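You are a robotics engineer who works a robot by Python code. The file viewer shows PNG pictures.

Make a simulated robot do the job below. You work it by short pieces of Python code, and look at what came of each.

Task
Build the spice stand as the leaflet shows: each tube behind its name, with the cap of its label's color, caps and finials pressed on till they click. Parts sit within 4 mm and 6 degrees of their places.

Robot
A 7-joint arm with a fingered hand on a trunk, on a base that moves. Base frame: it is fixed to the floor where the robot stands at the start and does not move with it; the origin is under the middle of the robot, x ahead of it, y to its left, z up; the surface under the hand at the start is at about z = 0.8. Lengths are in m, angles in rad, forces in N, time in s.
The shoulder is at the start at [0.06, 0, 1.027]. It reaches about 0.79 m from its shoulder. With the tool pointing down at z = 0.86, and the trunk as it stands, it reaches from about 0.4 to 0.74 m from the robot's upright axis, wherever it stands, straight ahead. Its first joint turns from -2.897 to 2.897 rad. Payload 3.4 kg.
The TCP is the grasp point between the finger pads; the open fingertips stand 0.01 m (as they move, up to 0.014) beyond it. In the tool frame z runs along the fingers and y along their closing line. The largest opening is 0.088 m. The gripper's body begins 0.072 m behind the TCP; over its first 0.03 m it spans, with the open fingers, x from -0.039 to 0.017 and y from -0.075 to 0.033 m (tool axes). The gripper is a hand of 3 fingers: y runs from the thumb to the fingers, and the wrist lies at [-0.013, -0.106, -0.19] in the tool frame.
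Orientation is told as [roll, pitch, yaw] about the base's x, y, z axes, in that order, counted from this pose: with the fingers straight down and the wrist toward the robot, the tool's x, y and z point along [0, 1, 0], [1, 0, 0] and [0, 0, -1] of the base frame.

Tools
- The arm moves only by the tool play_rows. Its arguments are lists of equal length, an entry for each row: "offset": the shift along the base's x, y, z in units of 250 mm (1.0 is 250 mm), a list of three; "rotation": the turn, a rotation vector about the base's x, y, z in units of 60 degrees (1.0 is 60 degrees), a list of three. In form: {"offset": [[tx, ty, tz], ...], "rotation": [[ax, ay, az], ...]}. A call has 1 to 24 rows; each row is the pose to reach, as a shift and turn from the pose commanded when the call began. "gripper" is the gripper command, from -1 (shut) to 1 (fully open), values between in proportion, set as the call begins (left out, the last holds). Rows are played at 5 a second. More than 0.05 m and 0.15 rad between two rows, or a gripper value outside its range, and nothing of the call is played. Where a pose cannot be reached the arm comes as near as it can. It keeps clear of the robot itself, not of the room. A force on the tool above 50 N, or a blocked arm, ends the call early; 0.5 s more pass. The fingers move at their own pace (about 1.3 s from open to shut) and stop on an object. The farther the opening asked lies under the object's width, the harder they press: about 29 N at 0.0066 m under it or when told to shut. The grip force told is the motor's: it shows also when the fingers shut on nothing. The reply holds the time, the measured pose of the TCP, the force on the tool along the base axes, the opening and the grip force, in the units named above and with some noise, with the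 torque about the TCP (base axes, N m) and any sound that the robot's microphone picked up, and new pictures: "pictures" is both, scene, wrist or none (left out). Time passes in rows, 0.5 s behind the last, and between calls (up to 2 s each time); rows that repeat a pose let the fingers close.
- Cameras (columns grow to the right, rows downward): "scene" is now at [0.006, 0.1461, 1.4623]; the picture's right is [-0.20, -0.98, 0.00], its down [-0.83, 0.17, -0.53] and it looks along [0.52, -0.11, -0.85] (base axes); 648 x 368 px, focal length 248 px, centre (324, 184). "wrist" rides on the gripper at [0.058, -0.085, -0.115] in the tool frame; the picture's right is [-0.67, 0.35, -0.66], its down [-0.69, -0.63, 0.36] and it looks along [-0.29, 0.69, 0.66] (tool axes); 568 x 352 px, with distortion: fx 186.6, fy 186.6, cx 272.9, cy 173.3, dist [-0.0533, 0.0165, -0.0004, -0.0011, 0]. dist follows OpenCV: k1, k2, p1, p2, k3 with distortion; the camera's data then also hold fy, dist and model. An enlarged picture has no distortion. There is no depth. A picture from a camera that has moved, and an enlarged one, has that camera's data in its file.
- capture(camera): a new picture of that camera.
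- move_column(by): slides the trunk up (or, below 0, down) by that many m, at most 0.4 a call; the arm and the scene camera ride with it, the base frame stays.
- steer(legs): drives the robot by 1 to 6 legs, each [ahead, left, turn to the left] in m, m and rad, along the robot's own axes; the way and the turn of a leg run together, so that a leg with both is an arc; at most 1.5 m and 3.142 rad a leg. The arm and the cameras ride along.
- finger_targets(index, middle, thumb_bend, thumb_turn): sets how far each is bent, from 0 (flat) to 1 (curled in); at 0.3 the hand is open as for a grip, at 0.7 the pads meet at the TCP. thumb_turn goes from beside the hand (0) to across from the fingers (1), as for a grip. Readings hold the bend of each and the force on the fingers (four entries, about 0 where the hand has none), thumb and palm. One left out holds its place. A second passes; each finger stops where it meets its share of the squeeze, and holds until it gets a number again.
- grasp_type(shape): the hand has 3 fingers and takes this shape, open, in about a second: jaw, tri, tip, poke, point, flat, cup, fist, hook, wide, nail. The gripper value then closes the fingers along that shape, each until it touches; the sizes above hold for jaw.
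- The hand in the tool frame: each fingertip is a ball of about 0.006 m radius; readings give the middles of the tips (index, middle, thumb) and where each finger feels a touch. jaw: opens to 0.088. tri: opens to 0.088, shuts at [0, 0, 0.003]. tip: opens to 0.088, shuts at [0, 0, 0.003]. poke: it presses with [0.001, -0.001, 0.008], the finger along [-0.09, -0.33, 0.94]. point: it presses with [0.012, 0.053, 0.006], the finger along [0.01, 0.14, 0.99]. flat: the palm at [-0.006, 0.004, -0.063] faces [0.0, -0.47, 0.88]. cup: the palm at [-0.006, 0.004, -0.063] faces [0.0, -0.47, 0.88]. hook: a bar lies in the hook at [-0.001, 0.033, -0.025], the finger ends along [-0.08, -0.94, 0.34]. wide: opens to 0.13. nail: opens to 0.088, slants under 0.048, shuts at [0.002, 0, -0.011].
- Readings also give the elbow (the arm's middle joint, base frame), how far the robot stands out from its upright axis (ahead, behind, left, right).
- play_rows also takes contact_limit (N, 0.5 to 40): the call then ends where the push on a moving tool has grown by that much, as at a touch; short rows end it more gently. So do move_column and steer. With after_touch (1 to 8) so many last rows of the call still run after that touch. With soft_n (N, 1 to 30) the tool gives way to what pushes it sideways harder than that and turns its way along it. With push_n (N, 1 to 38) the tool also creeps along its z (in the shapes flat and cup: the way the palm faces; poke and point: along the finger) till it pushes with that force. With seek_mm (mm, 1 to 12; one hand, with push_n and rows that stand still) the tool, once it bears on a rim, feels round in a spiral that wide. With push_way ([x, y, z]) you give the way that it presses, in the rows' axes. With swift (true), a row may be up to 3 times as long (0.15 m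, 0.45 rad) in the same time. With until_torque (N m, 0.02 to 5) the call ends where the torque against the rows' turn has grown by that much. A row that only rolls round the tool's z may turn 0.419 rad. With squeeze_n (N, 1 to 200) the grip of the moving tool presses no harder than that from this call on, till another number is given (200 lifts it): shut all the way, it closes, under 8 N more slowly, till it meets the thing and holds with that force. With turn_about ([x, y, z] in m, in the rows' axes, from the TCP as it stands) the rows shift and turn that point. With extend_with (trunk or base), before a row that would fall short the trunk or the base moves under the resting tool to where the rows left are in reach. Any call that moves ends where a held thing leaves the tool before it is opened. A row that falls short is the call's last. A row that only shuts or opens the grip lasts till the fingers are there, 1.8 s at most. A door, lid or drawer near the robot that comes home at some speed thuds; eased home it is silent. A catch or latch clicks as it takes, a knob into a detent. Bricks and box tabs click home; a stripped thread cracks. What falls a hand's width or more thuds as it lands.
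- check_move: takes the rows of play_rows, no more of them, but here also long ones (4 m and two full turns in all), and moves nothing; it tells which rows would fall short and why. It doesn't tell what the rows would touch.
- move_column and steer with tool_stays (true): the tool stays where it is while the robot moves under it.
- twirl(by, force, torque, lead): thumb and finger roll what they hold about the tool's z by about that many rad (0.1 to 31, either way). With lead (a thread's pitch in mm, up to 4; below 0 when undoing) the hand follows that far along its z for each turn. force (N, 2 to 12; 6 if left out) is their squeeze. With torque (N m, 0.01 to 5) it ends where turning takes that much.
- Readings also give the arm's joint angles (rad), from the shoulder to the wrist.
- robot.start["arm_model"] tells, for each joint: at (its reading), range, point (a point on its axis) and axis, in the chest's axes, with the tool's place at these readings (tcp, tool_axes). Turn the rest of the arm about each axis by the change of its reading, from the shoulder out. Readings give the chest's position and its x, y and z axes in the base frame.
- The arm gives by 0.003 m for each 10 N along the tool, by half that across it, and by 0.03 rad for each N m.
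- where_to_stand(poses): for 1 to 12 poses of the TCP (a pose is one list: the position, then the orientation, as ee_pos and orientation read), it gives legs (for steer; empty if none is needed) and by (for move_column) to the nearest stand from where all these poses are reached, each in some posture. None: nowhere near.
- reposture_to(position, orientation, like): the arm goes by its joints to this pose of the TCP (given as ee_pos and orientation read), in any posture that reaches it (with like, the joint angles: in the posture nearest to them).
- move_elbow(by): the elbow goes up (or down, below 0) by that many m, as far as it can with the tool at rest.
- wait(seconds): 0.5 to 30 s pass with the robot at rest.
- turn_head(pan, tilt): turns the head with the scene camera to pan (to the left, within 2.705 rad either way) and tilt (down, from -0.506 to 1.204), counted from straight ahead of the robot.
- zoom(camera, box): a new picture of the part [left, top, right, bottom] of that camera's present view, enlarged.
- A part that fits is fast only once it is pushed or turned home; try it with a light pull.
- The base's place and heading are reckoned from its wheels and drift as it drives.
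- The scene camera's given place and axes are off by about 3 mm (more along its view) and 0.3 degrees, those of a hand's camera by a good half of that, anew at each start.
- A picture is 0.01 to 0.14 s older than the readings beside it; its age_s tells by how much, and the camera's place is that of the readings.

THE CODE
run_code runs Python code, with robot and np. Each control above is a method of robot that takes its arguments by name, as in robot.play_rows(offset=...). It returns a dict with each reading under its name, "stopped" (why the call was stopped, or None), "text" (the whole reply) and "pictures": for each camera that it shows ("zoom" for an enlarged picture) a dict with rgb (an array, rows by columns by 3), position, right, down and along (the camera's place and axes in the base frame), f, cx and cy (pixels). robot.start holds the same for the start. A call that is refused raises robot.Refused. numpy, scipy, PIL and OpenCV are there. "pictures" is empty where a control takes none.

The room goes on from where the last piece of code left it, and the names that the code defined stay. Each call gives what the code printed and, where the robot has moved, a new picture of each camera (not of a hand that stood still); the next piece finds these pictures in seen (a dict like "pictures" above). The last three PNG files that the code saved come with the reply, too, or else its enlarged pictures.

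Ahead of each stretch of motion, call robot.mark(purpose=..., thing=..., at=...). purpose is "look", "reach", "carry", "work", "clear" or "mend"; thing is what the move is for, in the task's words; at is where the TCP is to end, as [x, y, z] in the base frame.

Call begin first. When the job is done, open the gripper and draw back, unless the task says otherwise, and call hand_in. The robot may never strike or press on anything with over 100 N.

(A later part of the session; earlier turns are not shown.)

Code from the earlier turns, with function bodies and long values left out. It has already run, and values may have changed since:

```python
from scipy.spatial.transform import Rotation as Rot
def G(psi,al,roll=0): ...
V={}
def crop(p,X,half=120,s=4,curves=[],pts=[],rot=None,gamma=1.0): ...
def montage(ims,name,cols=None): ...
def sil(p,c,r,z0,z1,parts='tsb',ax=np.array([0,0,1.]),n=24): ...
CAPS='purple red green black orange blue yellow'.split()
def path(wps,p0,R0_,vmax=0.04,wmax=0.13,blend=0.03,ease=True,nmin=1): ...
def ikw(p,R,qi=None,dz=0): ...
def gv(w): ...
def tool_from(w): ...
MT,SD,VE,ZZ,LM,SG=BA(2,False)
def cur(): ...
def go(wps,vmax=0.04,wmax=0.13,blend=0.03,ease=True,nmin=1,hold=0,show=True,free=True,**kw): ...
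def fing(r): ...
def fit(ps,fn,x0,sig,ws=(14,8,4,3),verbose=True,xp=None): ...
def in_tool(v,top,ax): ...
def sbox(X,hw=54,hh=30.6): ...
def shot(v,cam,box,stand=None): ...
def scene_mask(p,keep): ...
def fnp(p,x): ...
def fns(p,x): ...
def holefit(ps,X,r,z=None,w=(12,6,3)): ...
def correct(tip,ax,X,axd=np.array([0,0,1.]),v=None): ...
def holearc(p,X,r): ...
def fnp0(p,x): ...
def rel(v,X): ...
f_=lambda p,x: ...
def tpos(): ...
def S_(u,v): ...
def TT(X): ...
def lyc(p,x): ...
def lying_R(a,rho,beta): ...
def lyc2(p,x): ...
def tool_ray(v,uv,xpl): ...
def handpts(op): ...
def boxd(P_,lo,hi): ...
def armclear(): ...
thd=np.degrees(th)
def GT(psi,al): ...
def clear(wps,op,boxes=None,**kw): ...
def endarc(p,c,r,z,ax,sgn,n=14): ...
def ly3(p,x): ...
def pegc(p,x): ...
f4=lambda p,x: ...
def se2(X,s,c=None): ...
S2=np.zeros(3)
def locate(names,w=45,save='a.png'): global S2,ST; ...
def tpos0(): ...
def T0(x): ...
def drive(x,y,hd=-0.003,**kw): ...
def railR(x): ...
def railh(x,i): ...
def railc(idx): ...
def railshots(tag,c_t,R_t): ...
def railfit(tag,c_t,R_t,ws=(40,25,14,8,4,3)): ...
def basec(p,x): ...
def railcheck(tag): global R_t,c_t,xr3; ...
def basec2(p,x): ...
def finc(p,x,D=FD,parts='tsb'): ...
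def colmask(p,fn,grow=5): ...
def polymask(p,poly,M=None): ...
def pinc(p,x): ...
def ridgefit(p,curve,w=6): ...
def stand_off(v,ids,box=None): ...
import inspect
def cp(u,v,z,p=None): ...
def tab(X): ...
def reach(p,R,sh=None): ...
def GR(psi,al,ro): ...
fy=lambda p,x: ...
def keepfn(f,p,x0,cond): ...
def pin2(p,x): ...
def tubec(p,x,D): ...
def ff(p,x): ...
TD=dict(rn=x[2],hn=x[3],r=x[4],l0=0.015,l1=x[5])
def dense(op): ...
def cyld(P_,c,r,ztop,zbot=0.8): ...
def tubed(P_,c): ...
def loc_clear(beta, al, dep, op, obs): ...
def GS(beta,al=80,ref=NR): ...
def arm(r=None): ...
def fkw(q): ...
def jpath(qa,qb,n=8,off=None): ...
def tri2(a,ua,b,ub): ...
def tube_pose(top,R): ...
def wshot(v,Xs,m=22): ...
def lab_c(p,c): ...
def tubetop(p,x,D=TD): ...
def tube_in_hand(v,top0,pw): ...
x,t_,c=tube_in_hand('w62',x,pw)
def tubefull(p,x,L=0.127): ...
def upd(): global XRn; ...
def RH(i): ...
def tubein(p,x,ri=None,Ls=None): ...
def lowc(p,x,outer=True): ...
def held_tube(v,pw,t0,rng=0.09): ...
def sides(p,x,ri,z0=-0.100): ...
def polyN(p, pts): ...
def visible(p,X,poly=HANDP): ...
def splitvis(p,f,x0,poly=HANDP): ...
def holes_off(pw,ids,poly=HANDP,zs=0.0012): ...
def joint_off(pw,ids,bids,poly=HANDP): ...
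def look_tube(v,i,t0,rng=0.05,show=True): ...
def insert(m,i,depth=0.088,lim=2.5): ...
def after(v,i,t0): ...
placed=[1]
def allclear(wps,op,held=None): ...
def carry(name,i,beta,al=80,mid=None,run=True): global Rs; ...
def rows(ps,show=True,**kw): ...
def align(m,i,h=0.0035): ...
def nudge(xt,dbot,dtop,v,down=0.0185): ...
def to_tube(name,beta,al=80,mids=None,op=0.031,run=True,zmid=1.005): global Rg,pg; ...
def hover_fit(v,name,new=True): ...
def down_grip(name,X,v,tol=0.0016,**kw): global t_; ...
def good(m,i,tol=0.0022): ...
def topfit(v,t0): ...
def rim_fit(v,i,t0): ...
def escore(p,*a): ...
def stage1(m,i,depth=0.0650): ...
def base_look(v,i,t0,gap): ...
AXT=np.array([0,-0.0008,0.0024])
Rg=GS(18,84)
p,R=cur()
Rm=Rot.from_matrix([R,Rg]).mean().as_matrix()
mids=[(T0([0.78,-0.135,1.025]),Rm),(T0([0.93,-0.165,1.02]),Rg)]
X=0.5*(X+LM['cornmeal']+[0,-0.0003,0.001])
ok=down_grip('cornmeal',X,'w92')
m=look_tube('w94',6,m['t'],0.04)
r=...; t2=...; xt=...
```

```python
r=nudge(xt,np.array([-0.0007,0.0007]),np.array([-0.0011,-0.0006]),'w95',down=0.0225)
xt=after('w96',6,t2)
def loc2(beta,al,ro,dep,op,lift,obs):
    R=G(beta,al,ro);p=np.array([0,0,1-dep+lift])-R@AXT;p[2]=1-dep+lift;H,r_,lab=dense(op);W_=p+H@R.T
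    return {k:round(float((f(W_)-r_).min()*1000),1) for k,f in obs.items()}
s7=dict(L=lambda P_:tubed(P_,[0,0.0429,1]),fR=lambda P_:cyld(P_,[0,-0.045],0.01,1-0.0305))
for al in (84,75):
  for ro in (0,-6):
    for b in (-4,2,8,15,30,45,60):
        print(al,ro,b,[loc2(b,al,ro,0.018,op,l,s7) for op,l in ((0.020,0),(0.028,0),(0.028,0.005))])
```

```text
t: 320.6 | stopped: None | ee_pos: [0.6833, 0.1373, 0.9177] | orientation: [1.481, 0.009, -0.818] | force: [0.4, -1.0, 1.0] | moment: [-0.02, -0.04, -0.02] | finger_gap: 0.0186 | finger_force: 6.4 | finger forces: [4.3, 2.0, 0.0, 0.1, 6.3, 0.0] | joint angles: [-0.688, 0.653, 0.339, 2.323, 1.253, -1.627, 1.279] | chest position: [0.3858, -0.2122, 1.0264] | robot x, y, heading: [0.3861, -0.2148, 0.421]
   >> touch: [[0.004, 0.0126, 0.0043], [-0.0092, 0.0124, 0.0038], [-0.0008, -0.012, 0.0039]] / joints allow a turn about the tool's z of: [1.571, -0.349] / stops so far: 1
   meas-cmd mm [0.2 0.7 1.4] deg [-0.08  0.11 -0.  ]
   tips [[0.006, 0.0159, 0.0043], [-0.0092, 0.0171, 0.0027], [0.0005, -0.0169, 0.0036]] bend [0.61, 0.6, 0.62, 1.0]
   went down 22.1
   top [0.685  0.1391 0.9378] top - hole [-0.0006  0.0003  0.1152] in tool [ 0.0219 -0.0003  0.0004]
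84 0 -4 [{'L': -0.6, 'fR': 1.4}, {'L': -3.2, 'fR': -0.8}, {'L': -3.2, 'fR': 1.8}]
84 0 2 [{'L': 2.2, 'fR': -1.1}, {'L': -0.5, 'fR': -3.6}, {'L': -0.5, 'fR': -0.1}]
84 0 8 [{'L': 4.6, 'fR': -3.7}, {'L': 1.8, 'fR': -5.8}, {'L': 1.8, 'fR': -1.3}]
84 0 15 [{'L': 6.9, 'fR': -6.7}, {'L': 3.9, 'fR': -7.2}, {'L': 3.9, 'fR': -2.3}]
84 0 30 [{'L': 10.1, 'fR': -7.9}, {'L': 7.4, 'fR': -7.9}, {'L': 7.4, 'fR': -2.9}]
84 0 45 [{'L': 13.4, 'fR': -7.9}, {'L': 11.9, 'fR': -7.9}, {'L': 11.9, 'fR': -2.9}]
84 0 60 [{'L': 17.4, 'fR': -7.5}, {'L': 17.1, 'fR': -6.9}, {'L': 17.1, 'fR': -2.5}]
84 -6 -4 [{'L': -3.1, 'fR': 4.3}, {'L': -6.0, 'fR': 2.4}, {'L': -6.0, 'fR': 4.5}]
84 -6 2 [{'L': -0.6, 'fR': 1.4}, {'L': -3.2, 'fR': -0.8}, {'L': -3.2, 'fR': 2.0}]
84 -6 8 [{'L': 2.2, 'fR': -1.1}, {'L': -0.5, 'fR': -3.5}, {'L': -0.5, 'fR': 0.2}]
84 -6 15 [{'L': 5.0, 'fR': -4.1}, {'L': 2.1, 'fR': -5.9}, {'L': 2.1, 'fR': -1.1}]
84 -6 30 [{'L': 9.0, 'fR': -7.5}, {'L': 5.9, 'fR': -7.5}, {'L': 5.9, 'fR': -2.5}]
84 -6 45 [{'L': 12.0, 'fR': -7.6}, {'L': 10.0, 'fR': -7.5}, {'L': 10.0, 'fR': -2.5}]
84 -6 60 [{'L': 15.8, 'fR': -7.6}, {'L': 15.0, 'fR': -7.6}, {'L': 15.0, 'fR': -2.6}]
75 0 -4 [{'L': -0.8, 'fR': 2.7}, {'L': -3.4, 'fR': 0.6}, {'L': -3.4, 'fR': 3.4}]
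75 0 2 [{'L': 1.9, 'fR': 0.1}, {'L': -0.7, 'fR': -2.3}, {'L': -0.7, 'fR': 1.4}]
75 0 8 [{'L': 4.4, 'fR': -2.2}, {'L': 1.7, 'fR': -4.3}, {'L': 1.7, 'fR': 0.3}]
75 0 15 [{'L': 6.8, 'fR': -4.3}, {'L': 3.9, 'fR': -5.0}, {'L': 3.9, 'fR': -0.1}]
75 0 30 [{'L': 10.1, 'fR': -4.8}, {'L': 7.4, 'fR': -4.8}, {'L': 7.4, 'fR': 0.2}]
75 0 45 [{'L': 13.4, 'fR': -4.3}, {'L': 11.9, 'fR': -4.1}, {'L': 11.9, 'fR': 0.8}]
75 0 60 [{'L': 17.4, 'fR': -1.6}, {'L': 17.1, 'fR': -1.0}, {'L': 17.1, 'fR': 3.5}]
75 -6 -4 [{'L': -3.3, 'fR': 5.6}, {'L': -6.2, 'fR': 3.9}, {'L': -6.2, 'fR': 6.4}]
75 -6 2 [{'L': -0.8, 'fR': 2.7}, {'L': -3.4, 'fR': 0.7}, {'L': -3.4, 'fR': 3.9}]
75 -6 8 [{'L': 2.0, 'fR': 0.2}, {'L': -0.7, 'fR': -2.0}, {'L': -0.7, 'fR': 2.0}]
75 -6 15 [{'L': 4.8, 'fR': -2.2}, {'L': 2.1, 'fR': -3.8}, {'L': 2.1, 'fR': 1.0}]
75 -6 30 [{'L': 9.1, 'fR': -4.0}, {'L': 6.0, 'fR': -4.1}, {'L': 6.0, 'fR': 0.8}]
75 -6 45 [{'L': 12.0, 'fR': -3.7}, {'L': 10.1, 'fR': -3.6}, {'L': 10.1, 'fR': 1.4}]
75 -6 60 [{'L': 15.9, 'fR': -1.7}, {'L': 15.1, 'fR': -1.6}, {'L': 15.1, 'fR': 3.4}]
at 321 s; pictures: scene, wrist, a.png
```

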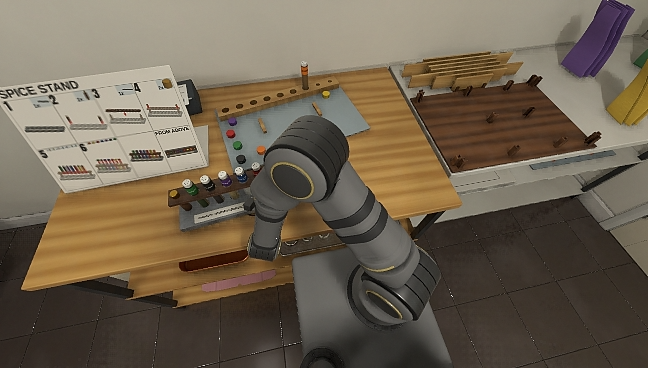

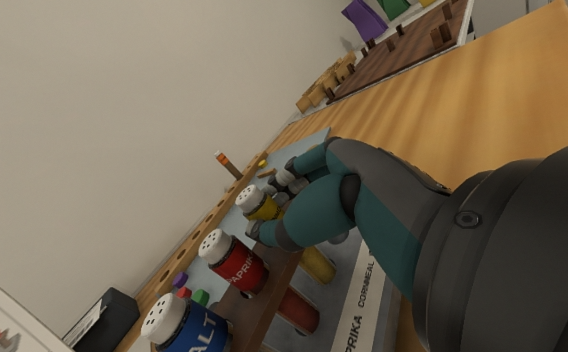

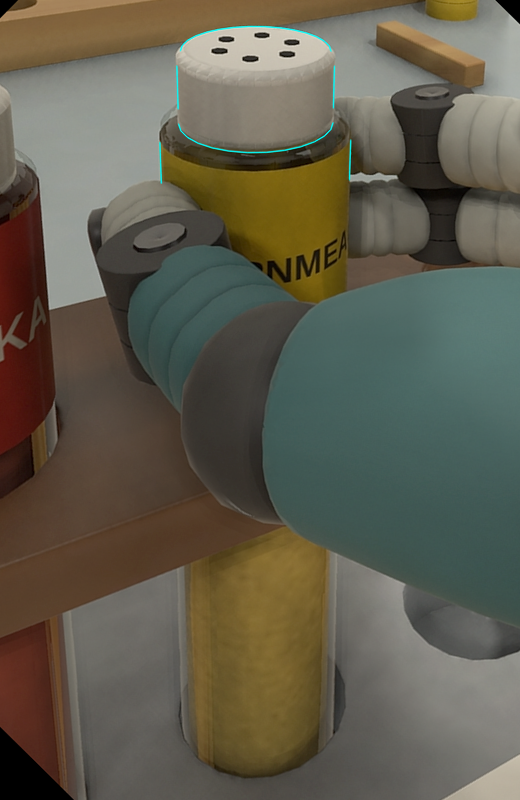

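```python
placed.append(6);DEP=0.019
exec(inspect.getsource(down_grip).replace('t_[0]-0.0203','t_[0]-DEP').replace('e=c-[0,-0.0004,0.0028]','e=c-[0,-0.0008,0.0024]') if False else '')
robot.mark(purpose='clear',thing='cornmeal tube',at=list(cur()[0]+[0,0,0.055]))
r=go([cur()],gripper=gv(0.033),free=False);fing(r)
Rg=GS(8,84);p,R=cur();Rm=Rot.from_matrix([R,Rg]).mean().as_matrix()
mids=[(T0([0.79,-0.20,1.015]),Rm),(T0([0.95,-0.29,1.005]),Rg)]
r=to_tube('cumin',8,84,mids=mids,op=0.032)
if cur()[0][2]>0.95: X=hover_fit('w97','cumin')
```

```text
t: 322.0 | stopped: None | ee_pos: [0.6836, 0.1379, 0.9155] | orientation: [1.481, 0.009, -0.818] | force: [-0.1, -0.1, -0.5] | moment: [0.01, 0.01, -0.03] | finger_gap: 0.0303 | finger_force: 0.1 | finger forces: [0.0, 0.0, 0.0, 0.1, 0.0, 0.1] | joint angles: [-0.688, 0.654, 0.339, 2.321, 1.253, -1.627, 1.281] | chest position: [0.3859, -0.2121, 1.0263] | robot x, y, heading: [0.3862, -0.2148, 0.421]
   >> mean force: [-0.24, 0.14, 0.65] / joints allow a turn about the tool's z of: [1.571, -0.349] / stops so far: 1
   meas-cmd mm [ 0.4  0.8 -0.4] deg [-0.06  0.11 -0.  ]
   tips [[0.0046, 0.0229, 0.0045], [-0.0084, 0.0221, 0.0032], [0.0003, -0.0231, 0.0023]] bend [0.55, 0.55, 0.57, 1.0]
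   clear mm {'h5': (1.8, 'thumb'), 'h6': (3.8, 'idx'), 'cumin': (2.7, 'thumb'), 'finhR': (25.7, 'mid')}
16 rows: every row is in reach
t: 326.3 | stopped: None | ee_pos: [1.1262, 0.168, 0.9594] | orientation: [1.462, -0.001, -0.793] | force: [-0.5, -1.2, -0.3] | moment: [0.0, -0.03, 0.05] | finger_gap: 0.0303 | finger_force: 0.0 | finger forces: [0.0, 0.1, 0.0, 0.0, 0.0, 0.0] | joint angles: [-0.131, 1.321, 0.028, 0.649, 0.969, -0.527, 0.614] | chest position: [0.386, -0.2115, 1.0263] | robot x, y, heading: [0.3861, -0.2148, 0.421]
   >> joints allow a turn about the tool's z of: [0.698, -0.698] / stops so far: 1
   meas-cmd mm [-0.1  2.  -1.7] deg [-0.17  0.09  0.12]
   elbow(table) [ 0.581 -0.322  1.056] links [[0.323, -0.354, 1.027], [0.581, -0.319, 1.058], [0.685, -0.304, 1.05], [0.878, -0.275, 0.968]]
   fit n [79] inl 71 med 0.54 sig [0.0005 0.0001 0.0006]
   off [ 0.0007 -0.0002 -0.0008] tracked [ 0.0005 -0.0007  0.0002] view-tracked [ 0.0001  0.0005 -0.001 ]
at 326 s; pictures: scene, wrist, a.png
```

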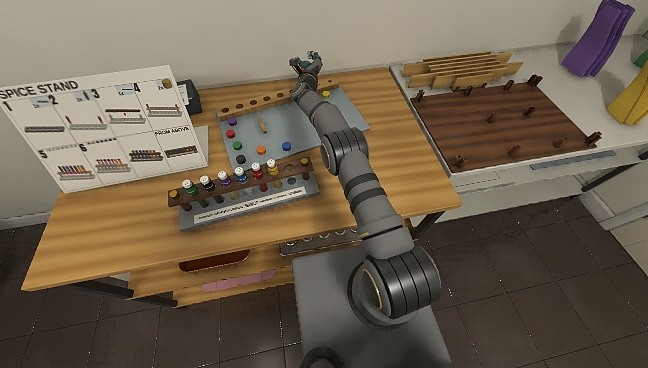

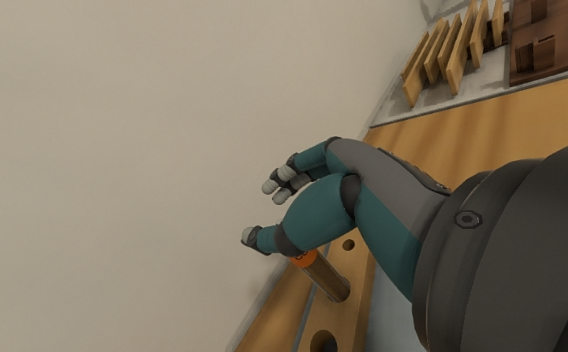

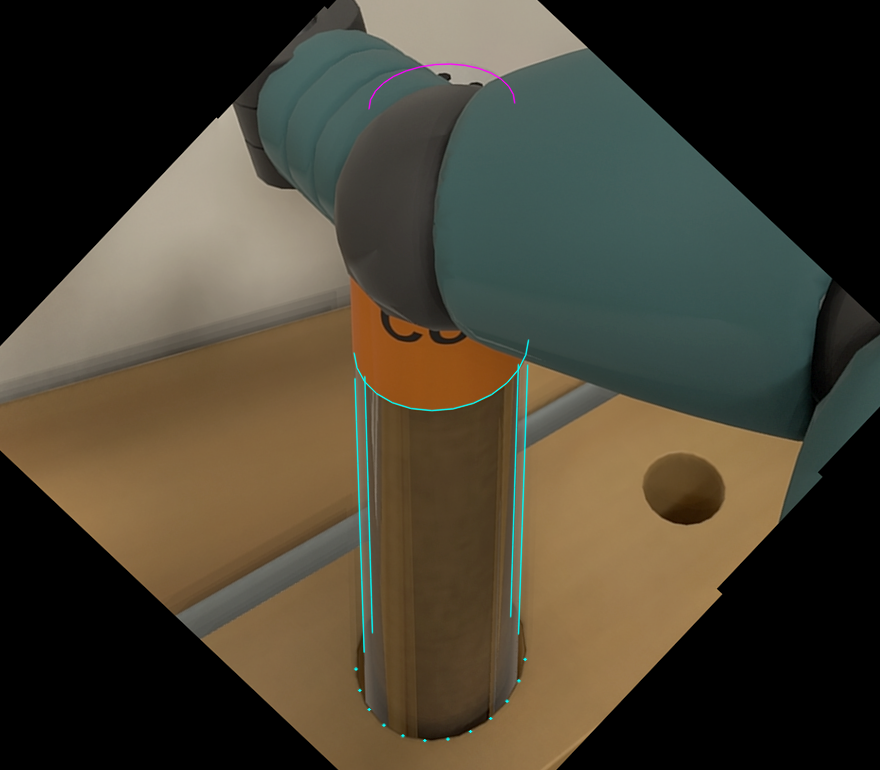

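```python
X=0.5*(X+LM['cumin']+[-0.0005,-0.001,0]);X[2]=LM['cumin'][2]+0.0014
ok=down_grip('cumin',X,'w98');print(ok)
if ok:
    r=carry('cumin',7,2.5,84)
    if abs(cur()[0][2]-1.01)<0.02: m=look_tube('w99',7,t_,0.09)
```

```text
t: 328.7 | stopped: None | ee_pos: [1.1271, 0.1642, 0.9215] | orientation: [1.464, -0.001, -0.793] | force: [0.8, -0.5, -0.6] | moment: [0.0, 0.01, -0.02] | finger_gap: 0.0303 | finger_force: 0.0 | finger forces: [0.0, 0.0, 0.1, 0.1, 0.1, 0.1] | joint angles: [-0.131, 1.428, 0.019, 0.579, 0.918, -0.543, 0.681] | chest position: [0.3861, -0.2114, 1.0263] | robot x, y, heading: [0.3861, -0.2148, 0.421]
   >> joints allow a turn about the tool's z of: [0.873, -0.349] / stops so far: 1
   meas-cmd mm [0.3 0.1 0.5] deg [-0.18  0.05  0.18]
   elbow(table) [ 0.581 -0.321  1.026] links [[0.323, -0.354, 1.027], [0.583, -0.319, 1.03], [0.687, -0.305, 1.019], [0.876, -0.277, 0.929]]
   fit n [49] inl 38 med 0.63 sig [0.0008 0.0001 0.0003]
   top [1.1269 0.1676 0.941 ] tool [ 0.0183 -0.002   0.0005] axis at x=0 [ 0.     -0.002   0.0025]
t: 330.0 | stopped: None | ee_pos: [1.1271, 0.164, 0.9212] | orientation: [1.464, -0.001, -0.793] | force: [-0.9, 1.2, -0.2] | moment: [0.03, -0.02, 0.0] | finger_gap: 0.0179 | finger_force: 5.9 | finger forces: [4.4, 1.7, 0.0, 0.0, 6.2, 0.1] | joint angles: [-0.131, 1.428, 0.017, 0.581, 0.918, -0.543, 0.682] | chest position: [0.386, -0.2114, 1.0263] | robot x, y, heading: [0.3861, -0.2148, 0.421]
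   >> mean force: [0.15, 0.17, 0.03] / touch: [[0.0047, 0.0131, 0.0041], [-0.0081, 0.0131, 0.0022], [0.0005, -0.0118, 0.0021]] / joints allow a turn about the tool's z of: [0.873, -0.349] / stops so far: 1
   meas-cmd mm [ 0.2 -0.2  0. ] deg [-0.13  0.04  0.12]
   tips [[0.0046, 0.0164, 0.004], [-0.0087, 0.0176, 0.0031], [0.0, -0.0155, 0.0033]] bend [0.6, 0.6, 0.62, 1.0]
True
   clear mm {'h6': (4.3, 'thumb'), 'finhR': (-1.7, 'mid')}
17 rows: every row is in reach
t: 334.9 | stopped: None | ee_pos: [0.7041, 0.0968, 1.0104] | orientation: [1.473, 0.0, -1.002] | force: [0.0, -0.1, -0.7] | moment: [0.02, 0.04, 0.02] | finger_gap: 0.018 | finger_force: 6.8 | finger forces: [4.4, 1.7, 0.0, 0.0, 6.2, 0.0] | joint angles: [-0.667, 0.248, 0.323, 2.396, 1.491, -1.522, 0.997] | chest position: [0.3856, -0.2119, 1.0276] | robot x, y, heading: [0.3861, -0.2148, 0.421]
   >> touch: [[0.0049, 0.0121, 0.004], [-0.0096, 0.0114, 0.0034], [-0.0015, -0.0124, 0.003]] / joints allow a turn about the tool's z of: [1.92, -1.222] / stops so far: 1
   meas-cmd mm [-0.5 -0.5 -1.7] deg [ 0.24 -0.31 -0.16]
   tips [[0.0046, 0.0164, 0.004], [-0.0087, 0.0176, 0.0031], [-0.0015, -0.0171, 0.0032]] bend [0.6, 0.6, 0.62, 1.0]
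   elbow(table) [ 0.389 -0.285  1.274] links [[0.322, -0.355, 1.028], [0.391, -0.287, 1.272], [0.43, -0.219, 1.203], [0.475, -0.125, 1.019]]
   fit n [90] inl 77 med 0.36 sig [0.0006 0.0001 0.0003 0.004  0.0015]
   tilt deg [-0.66  0.3 ] top_t [ 0.0189 -0.0007  0.0002] ax_t [ 0.9944 -0.0118 -0.1048] axis at x=0 [-0.0005  0.0022]
   fit n [44] inl 31 med 0.57 sig [0.0014 0.0002 0.0023 0.0008]
   holes off [-0.0033  0.0004  0.0038  0.0017] bottom-rail hole [ 0.0052 -0.0026  0.0012] bottom - base hole [ 0.004  -0.0038  0.0718]
at 335 s; pictures: scene, wrist, b.png, a.png
```

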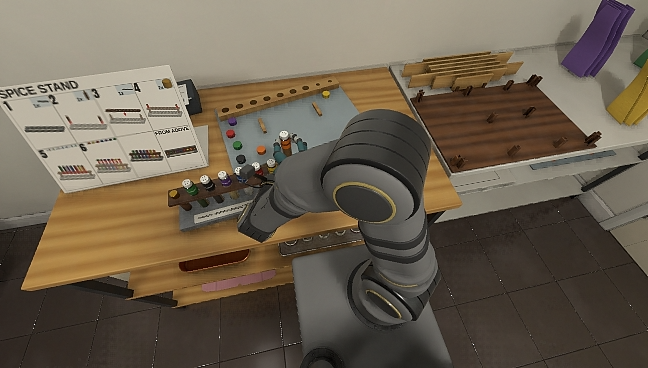

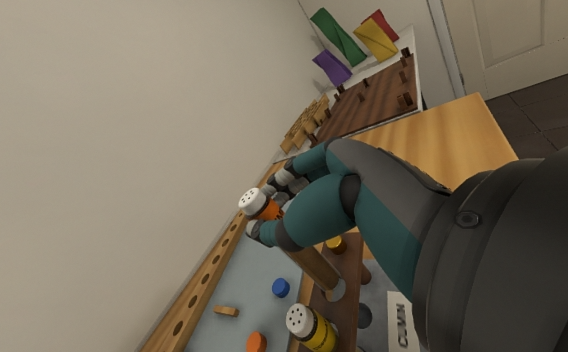

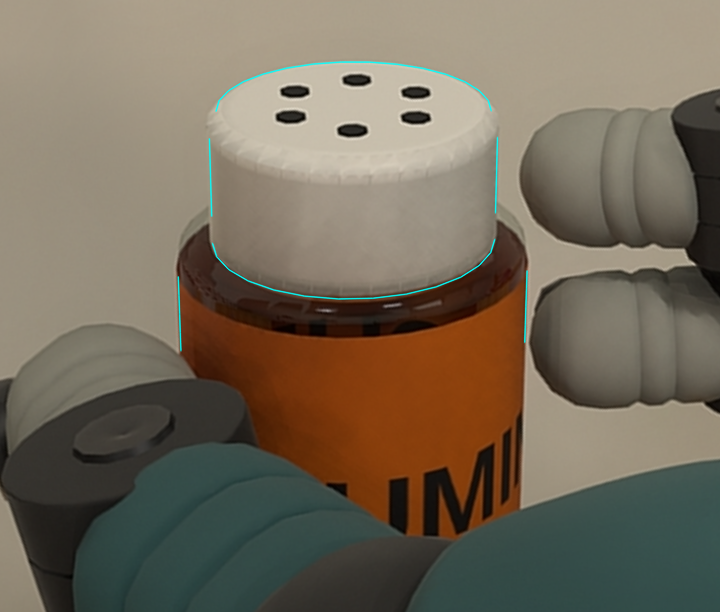

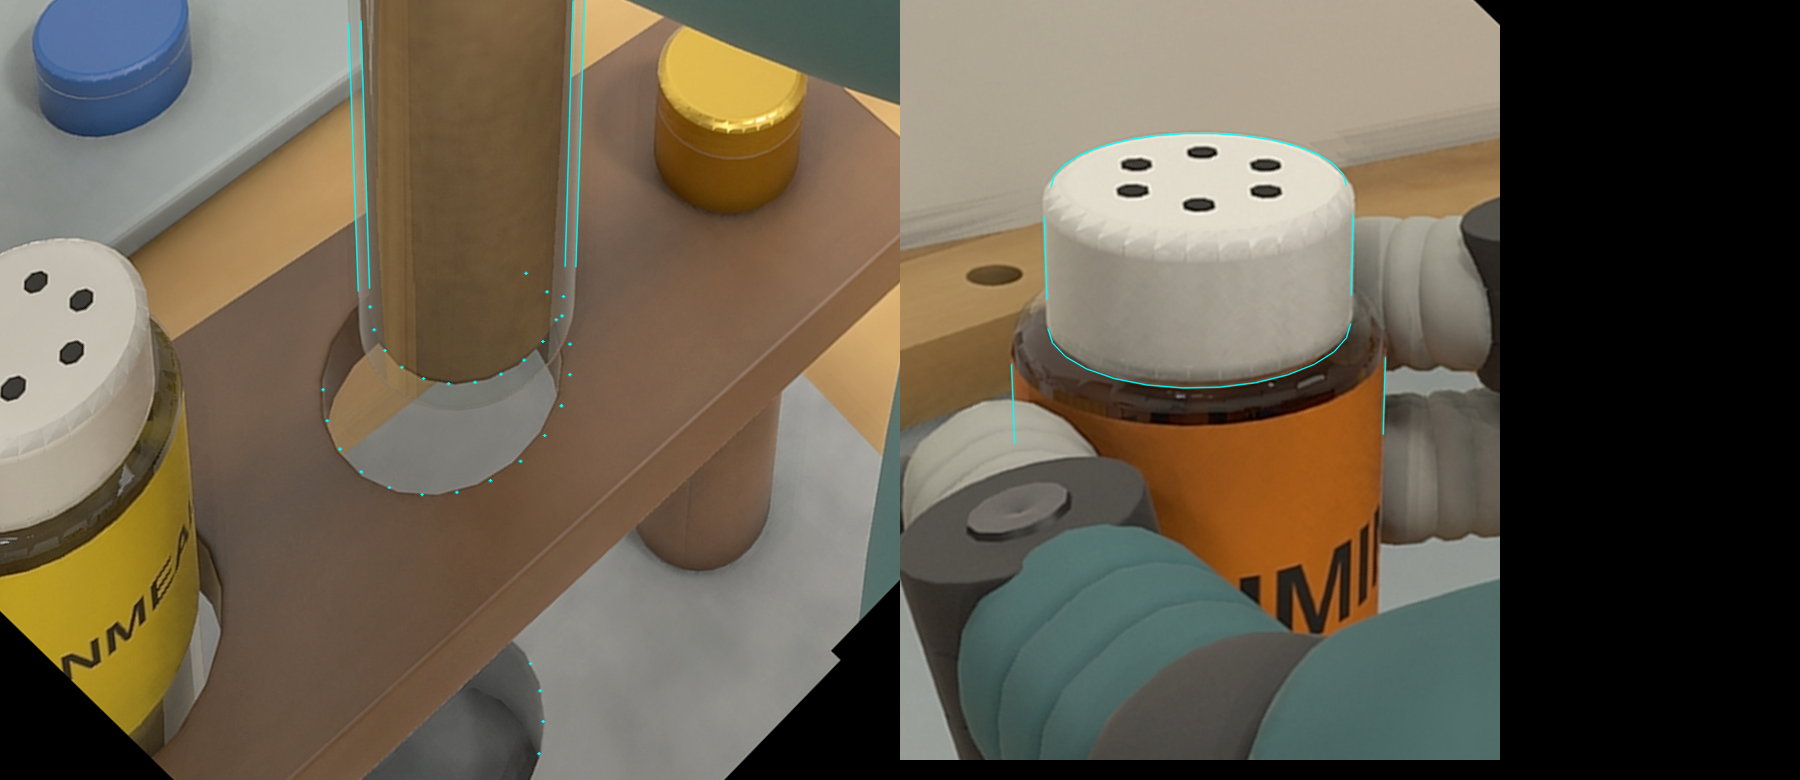

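```python
def look7(v,t0,rng=0.04,m=None):
    if m is None:
        pt,Rt_=cur();top=pt+Rt_@t0;pw=wshot(v,[top-[0,0,d] for d in (-0.005,0.15)]+[RH(7),LM['h7']],24)
        xb,axb,tb,ab=held_tube(v,pw,t0,rng);m=dict(v=v,bot=xb[:3]-axb*TD['L'],ax=axb,t=tb,a=ab,top=xb[:3],pw=pw)
    pw=m['pw'];dz=(tool_from(V[v])[0]-cur()[0])[2]-0.0006
    f=lambda p,x:sil(p,RH(7)+np.r_[x,dz],0.0139,0,0,'b',n=40)
    x=fit([pw],f,[0,0.001],[.003,.003],ws=(14,8,5,3));rail=RH(7)+np.r_[x,dz]
    m['o']=rail+np.r_[0.25*(LM['h7']-RH(7))[:2],0]-0.5*(RH(7)+np.r_[LM['h7'][:2],RH(7)[2]])
    print('   rail off',x,dz,'bottom-rail hole',m['bot']-rail)
    montage([crop(pw,RH(7)-[0,0,0.005],(300,260),1.5,rot='up',gamma=0.7,curves=f(pw,x)+lowc(pw,np.r_[m['top'],m['ax'][:2]/m['ax'][2]]))],'a.png');return m
m=look7('w99',None,m=m)
if np.linalg.norm((m['bot']-RH(7)-m['o'])[:2])<0.006:
    r=align(m,7);m=look7('w100',m['t'])
```

```text
fit n [40] inl 36 med 0.33 sig [0.0001 0.0001]
   rail off [0.0005 0.0008] -0.0018261770003674231 bottom-rail hole [ 0.0014 -0.003   0.0068]
t: 335.7 | stopped: None | ee_pos: [0.7045, 0.1, 1.0086] | orientation: [1.465, 0.011, -1.001] | force: [0.5, 0.0, -0.1] | moment: [0.0, 0.02, -0.01] | finger_gap: 0.018 | finger_force: 6.5 | finger forces: [4.4, 1.8, 0.0, 0.0, 6.3, 0.1] | joint angles: [-0.667, 0.255, 0.325, 2.386, 1.494, -1.515, 0.997] | chest position: [0.3856, -0.2119, 1.0276] | robot x, y, heading: [0.3861, -0.2148, 0.421]
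   >> touch: [[0.0042, 0.0125, 0.004], [-0.0095, 0.0124, 0.0032], [-0.001, -0.0123, 0.0031]] / joints allow a turn about the tool's z of: [1.92, -1.222] / stops so far: 1
   meas-cmd mm [-0.2 -0.2  0.4] deg [ 0.18 -0.23 -0.05]
   tips [[0.0046, 0.0164, 0.004], [-0.0087, 0.0176, 0.0031], [-0.0015, -0.0171, 0.0032]] bend [0.6, 0.6, 0.62, 1.0]
   fit n [91] inl 77 med 0.37 sig [0.0006 0.0001 0.0003 0.0038 0.0015]
   tilt deg [-0.09 -0.07] top_t [ 0.0188 -0.0006  0.0003] ax_t [ 0.9944 -0.0114 -0.1049] axis at x=0 [-0.0004  0.0023]
   fit n [39] inl 35 med 0.5 sig [0.0001 0.0002]
   rail off [-0.0003  0.0009] -0.00020812507087548612 bottom-rail hole [0.0015 0.0002 0.0036]
at 336 s; pictures: scene, wrist, a.png
```

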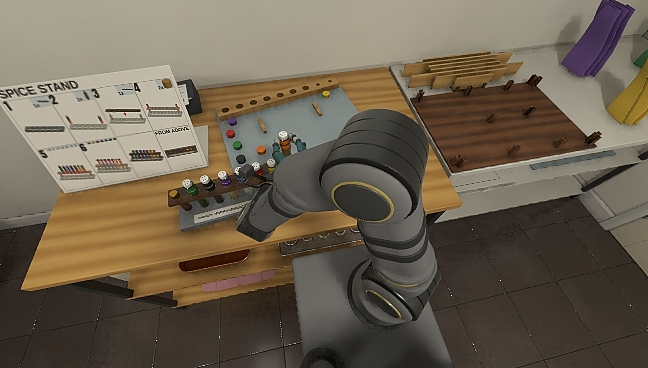

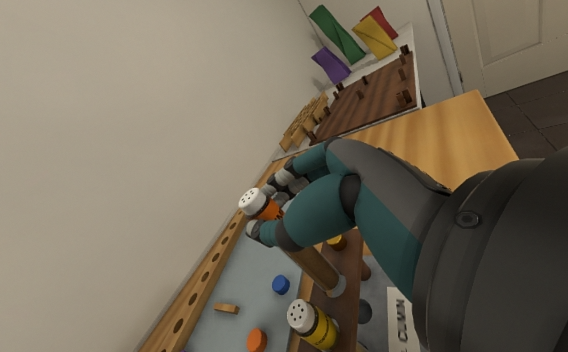

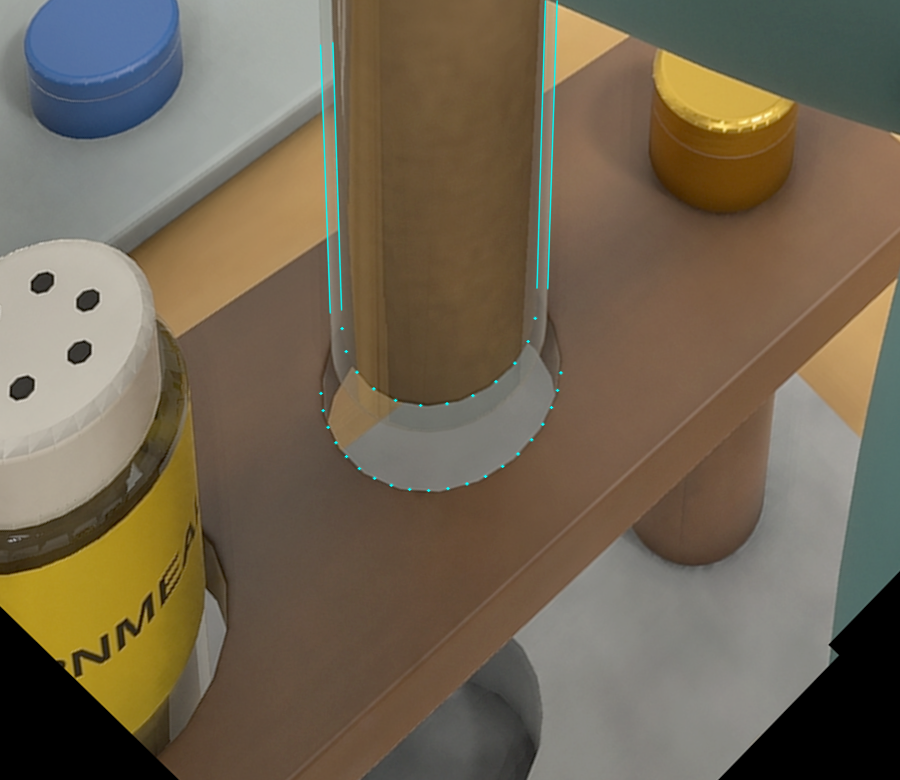

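```python
r,dd=stage1(m,7)
if dd>0.06: xt,xb,xh,t2=base_look('w101',7,m['t'],0.0678-dd)
else: xt=after('w101',7,m['t'])
```

```text
t: 339.0 | stopped: None | ee_pos: [0.7061, 0.1014, 0.9411] | orientation: [1.46, 0.013, -1.001] | force: [1.0, 0.3, -0.4] | moment: [0.01, -0.01, 0.0] | finger_gap: 0.018 | finger_force: 6.0 | finger forces: [4.4, 1.6, 0.1, 0.0, 6.2, 0.1] | joint angles: [-0.693, 0.527, 0.29, 2.34, 1.435, -1.578, 1.206] | chest position: [0.3856, -0.2118, 1.0276] | robot x, y, heading: [0.3861, -0.2148, 0.421]
   >> touch: [[0.0055, 0.0122, 0.0038], [-0.0086, 0.0121, 0.0024], [0.0, -0.0126, 0.0029]] / joints allow a turn about the tool's z of: [1.571, -0.698] / stops so far: 1
   meas-cmd mm [0.8 0.1 0.5] deg [ 0.06  0.13 -0.04]
   tips [[0.0046, 0.0164, 0.004], [-0.0087, 0.0176, 0.0031], [0.0001, -0.0179, 0.0032]] bend [0.61, 0.6, 0.62, 1.0]
   bottom below rail top mm 64.8
   fit n [40] inl 38 med 0.3 sig [0.0001 0.0001]
   fit n [61] inl 32 med 0.8 sig [0.0002 0.0001]
   top [0.7072 0.1021 0.9584] in tool [ 0.0189 -0.0002  0.0009] hole [-0.0017 -0.0006] bottom-hole [-0.004   0.0004] top-hole [0.0016 0.001 ] gap by top 0.0028840081056882294
at 339 s; pictures: scene, wrist, b.png
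```

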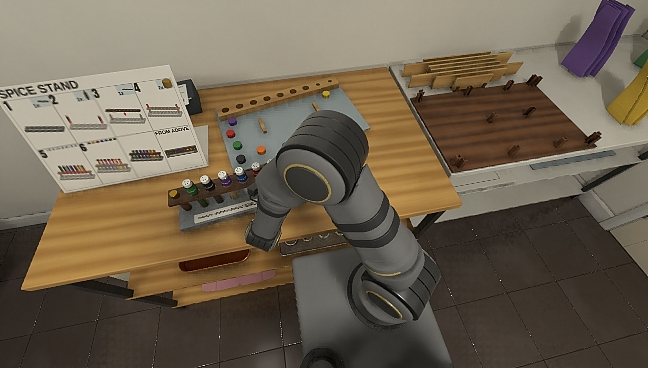

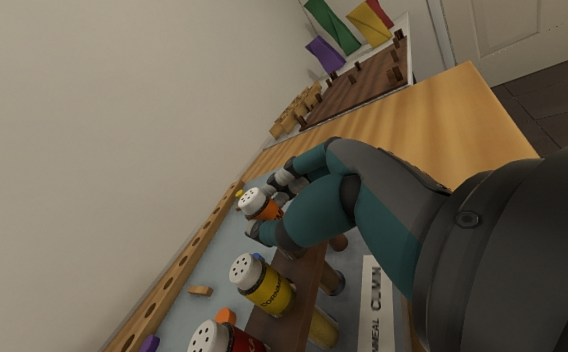

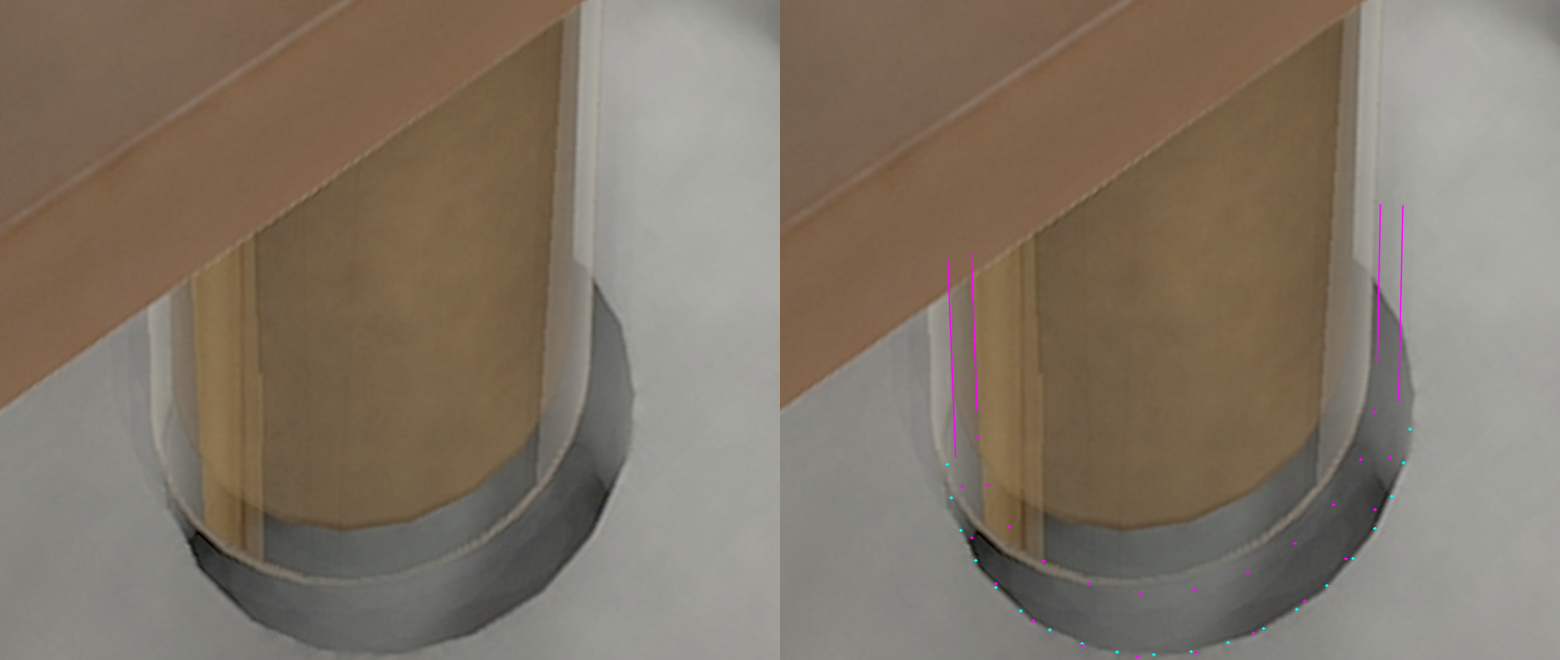

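```python
r=nudge(xt,np.array([0.0003,-0.0017]),np.array([-0.0010,-0.0006]),'w101',down=0.022)
xt=after('w102',7,t2)
```

```text
t: 341.6 | stopped: stopped in row 7: the force on the tool changed by as much as was asked; the commanded pose now lies on the row's line, as far along as the tool got | ee_pos: [0.7033, 0.1009, 0.9186] | orientation: [1.465, 0.003, -1.003] | force: [-0.3, -0.1, 2.8] | moment: [0.0, -0.03, 0.03] | finger_gap: 0.018 | finger_force: 5.6 | finger forces: [4.4, 1.6, 0.0, 0.1, 6.4, 0.0] | joint angles: [-0.709, 0.625, 0.272, 2.314, 1.415, -1.609, 1.267] | chest position: [0.3855, -0.2119, 1.0277] | robot x, y, heading: [0.3861, -0.2148, 0.421]
   >> touch: [[0.0057, 0.012, 0.0035], [-0.0091, 0.0116, 0.0033], [0.0, -0.0128, 0.0021]] / joints allow a turn about the tool's z of: [1.396, -0.524] / stops so far: 1 / stopped in row 7: the force on the tool changed by as much as was asked; the commanded pose now lies on the row's line, as far along as the tool got
   meas-cmd mm [-0.9  0.1  0.5] deg [ 0.13  0.04 -0.07]
   tips [[0.0046, 0.0164, 0.004], [-0.0087, 0.0176, 0.0031], [0.0001, -0.0179, 0.0032]] bend [0.61, 0.6, 0.62, 1.0]
   went down 21.5
   top [0.7051 0.101  0.9385] top - hole [-0.0021 -0.0007  0.1159] in tool [ 0.0195 -0.0002  0.0007]
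at 342 s; pictures: scene, wrist, a.png
```

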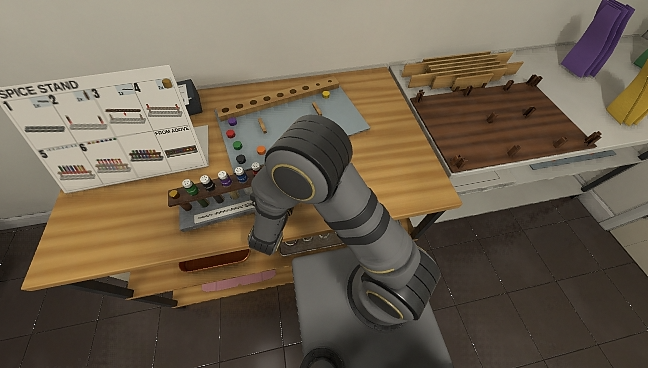

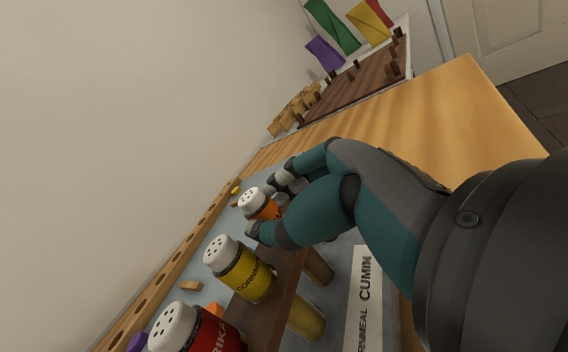

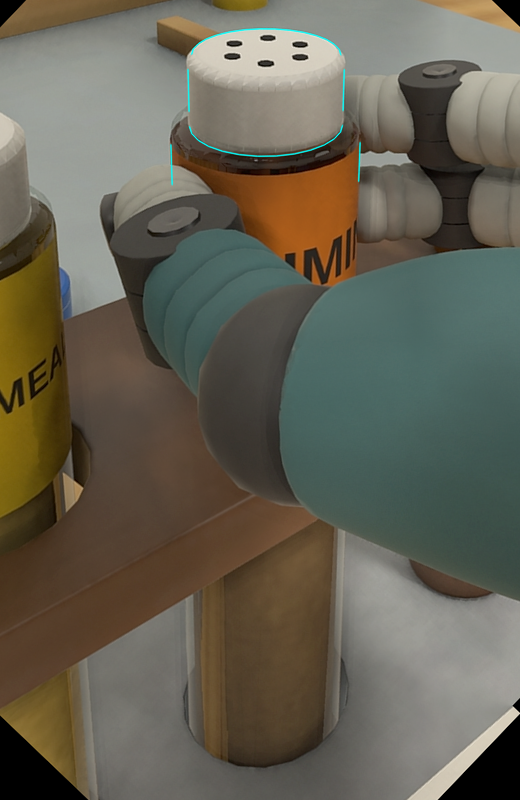

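```python
placed.append(7);capped=set();onmat=set(CAPS)
robot.mark(purpose='clear',thing='cumin tube',at=list(cur()[0]+[0,0,0.055]))
r=go([cur()],gripper=gv(0.029),free=False);fing(r)
def GD(psi,al=0,ro=0): return G(psi+thd+np.degrees(S2[2]),al,ro)
def allclear(wps,op,start=None,thr=0.03,skip=()):
    H,rr,lab=dense(op);out={}
    obs={('h%d'%i):((lambda P_,i=i:np.minimum(tubed(P_,np.r_[LM['h%d'%i][:2],0.9385]),cyld(P_,LM['h%d'%i],0.0147,0.9435,0.928))) if i in capped else (lambda P_,i=i:tubed(P_,np.r_[LM['h%d'%i][:2],0.9385]))) for i in placed}
    obs.update({n:(lambda P_,n=n:cyld(P_,LM[n],0.0147,0.8226)) for n in onmat})
    for k in ('hL','hR'): obs['fin'+k]=lambda P_,k=k:cyld(P_,LM[k],0.01,0.9085)
    ey=T0([0,1,0])-T0([0,0,0]);b=T0([0.954,0.068,1.065])
    def lf(P_,a):
        u=(b-a)/np.linalg.norm(b-a);d=P_-a;s=np.clip(d@u,0,np.linalg.norm(b-a));t=np.clip(d@ey,0,0.45);return np.linalg.norm(d-s[:,None]*u-t[:,None]*ey,axis=1)
    obs['leaflet']=lambda P_:np.minimum(lf(P_,T0([0.806,0.062,0.802])),lf(P_,T0([0.996,0.0695,0.802])))
    u=LM['cumin']-LM['paprika'];u/=np.linalg.norm(u);n_=np.array([-u[1],u[0],0]);o_=np.r_[LM['paprika'][:2],0]
    obs['rack']=lambda P_:boxd(np.c_[(P_-o_)@u,(P_-o_)@n_,P_[:,2]],[-0.027,-0.025,0.8],[0.45,0.025,0.832])
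    for p,R in path(wps,*(start or cur()),vmax=0.004,wmax=0.03,ease=False,blend=0.02):
        W_=p+H@R.T
        for k,f in obs.items():
            if k in skip: continue
            d=f(W_)-rr
            if k not in out or d.min()<out[k][0]: out[k]=(float(d.min()),lab[d.argmin()])
    print('   clear mm',{k:(round(v[0]*1000,1),str(v[1])) for k,v in out.items() if v[0]<thr})
print({n:tab(LM[n]).round(3) for n in CAPS})
def iks(seq,q=None):
    for nm,p_,R_ in seq:
        q,e,er,P_=ikw(p_,R_,q);print(nm,q.round(2),round(e,4),tab(P_[3]).round(3),round(reach(p_,R_),3))
    return q
for n,psi in (('orange',55),('orange',70),('blue',55),('blue',70)):
    pg=LM[n]-[0,0,0.0035];print(n,psi,end='');allclear([(pg,GD(psi))],0.036,start=(pg+[0,0,0.1],GD(psi)),thr=0.05,skip=[n])
q=iks([('o',LM['orange']+[0,0,0.15],GD(40,30)),('o',LM['orange']+[0,0,0.1],GD(60)),('o',LM['orange'],GD(60)),('up',LM['orange']+[0,0,0.15],GD(65)),('h7',LM['h7']+[0,0,0.145],GD(76)),('h7',LM['h7']+[0,0,0.115],GD(76)),('b',LM['blue'],GD(60)),('h4',LM['h4']+[0,0,0.115],GD(80))])
```

```text
t: 342.8 | stopped: None | ee_pos: [0.7035, 0.1012, 0.9182] | orientation: [1.465, 0.003, -1.003] | force: [0.3, 0.9, -0.2] | moment: [-0.01, 0.0, -0.01] | finger_gap: 0.0269 | finger_force: 0.1 | finger forces: [0.1, 0.3, 0.0, 0.0, 0.0, 0.0] | joint angles: [-0.709, 0.627, 0.272, 2.313, 1.415, -1.607, 1.267] | chest position: [0.3856, -0.2118, 1.0276] | robot x, y, heading: [0.3861, -0.2148, 0.421]
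   >> mean force: [-0.28, -0.06, 0.95] / touch: [-, [-0.0121, 0.0378, -0.0039], -] / joints allow a turn about the tool's z of: [1.396, -0.524] / stops so far: 1
   meas-cmd mm [ 0.2  0.3 -0.4] deg [-0.    0.02 -0.  ]
   tips [[0.0056, 0.022, 0.0037], [-0.0089, 0.0208, 0.0035], [0.0003, -0.0218, 0.0032]] bend [0.55, 0.57, 0.58, 1.0]
{'purple': array([ 0.98 , -0.022,  0.823]), 'red': array([ 0.921, -0.015,  0.823]), 'green': array([ 0.863, -0.037,  0.823]), 'black': array([ 0.802, -0.047,  0.823]), 'orange': array([ 0.827, -0.115,  0.823]), 'blue': array([ 0.827, -0.2  ,  0.823]), 'yellow': array([ 1.059, -0.384,  0.823])}
orange 55   clear mm {'h3': (38.1, 'body'), 'h4': (28.5, 'body'), 'h5': (34.2, 'body'), 'blue': (36.0, 'mid'), 'black': (26.2, 'thumb')}
orange 70   clear mm {'h3': (44.2, 'body'), 'h4': (25.4, 'body'), 'h5': (21.6, 'body'), 'h6': (36.0, 'body'), 'blue': (45.6, 'mid'), 'black': (33.7, 'thumb')}
blue 55   clear mm {'h5': (32.8, 'body'), 'h6': (22.5, 'body'), 'h7': (28.1, 'body'), 'orange': (48.2, 'thumb')}
blue 70   clear mm {'h5': (39.9, 'body'), 'h6': (20.1, 'body'), 'h7': (15.8, 'body'), 'finhR': (49.7, 'body')}
o [-0.43  0.47  0.24  1.6   2.06 -0.83 -0.81] 0.0 [ 0.453 -0.286  1.245] 0.447
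o [-0.45  0.72  0.25  1.27  2.25 -1.05 -1.59] 0.0 [ 0.496 -0.262  1.201] 0.501
o [-0.45  0.9   0.24  1.32  2.1  -0.92 -1.38] 0.0 [ 0.521 -0.25   1.164] 0.494
up [-0.44  0.63  0.25  1.24  2.32 -1.07 -1.76] 0.0 [ 0.483 -0.271  1.218] 0.504
h7 [-0.36 -0.04  0.23  2.16  2.4  -0.7  -1.81] 0.0 [ 0.341 -0.34   1.29 ] 0.332
h7 [-0.36  0.02  0.23  2.2   2.29 -0.64 -1.68] 0.0 [ 0.355 -0.334  1.288] 0.321
b [-0.29  0.75  0.21  1.58  2.03 -0.74 -1.37] 0.0 [ 0.513 -0.29   1.196] 0.451
h4 [-0.63  0.27  0.28  1.9   2.25 -0.85 -1.51] 0.0 [ 0.399 -0.288  1.27 ] 0.389
at 343 s; pictures: scene, wrist
```

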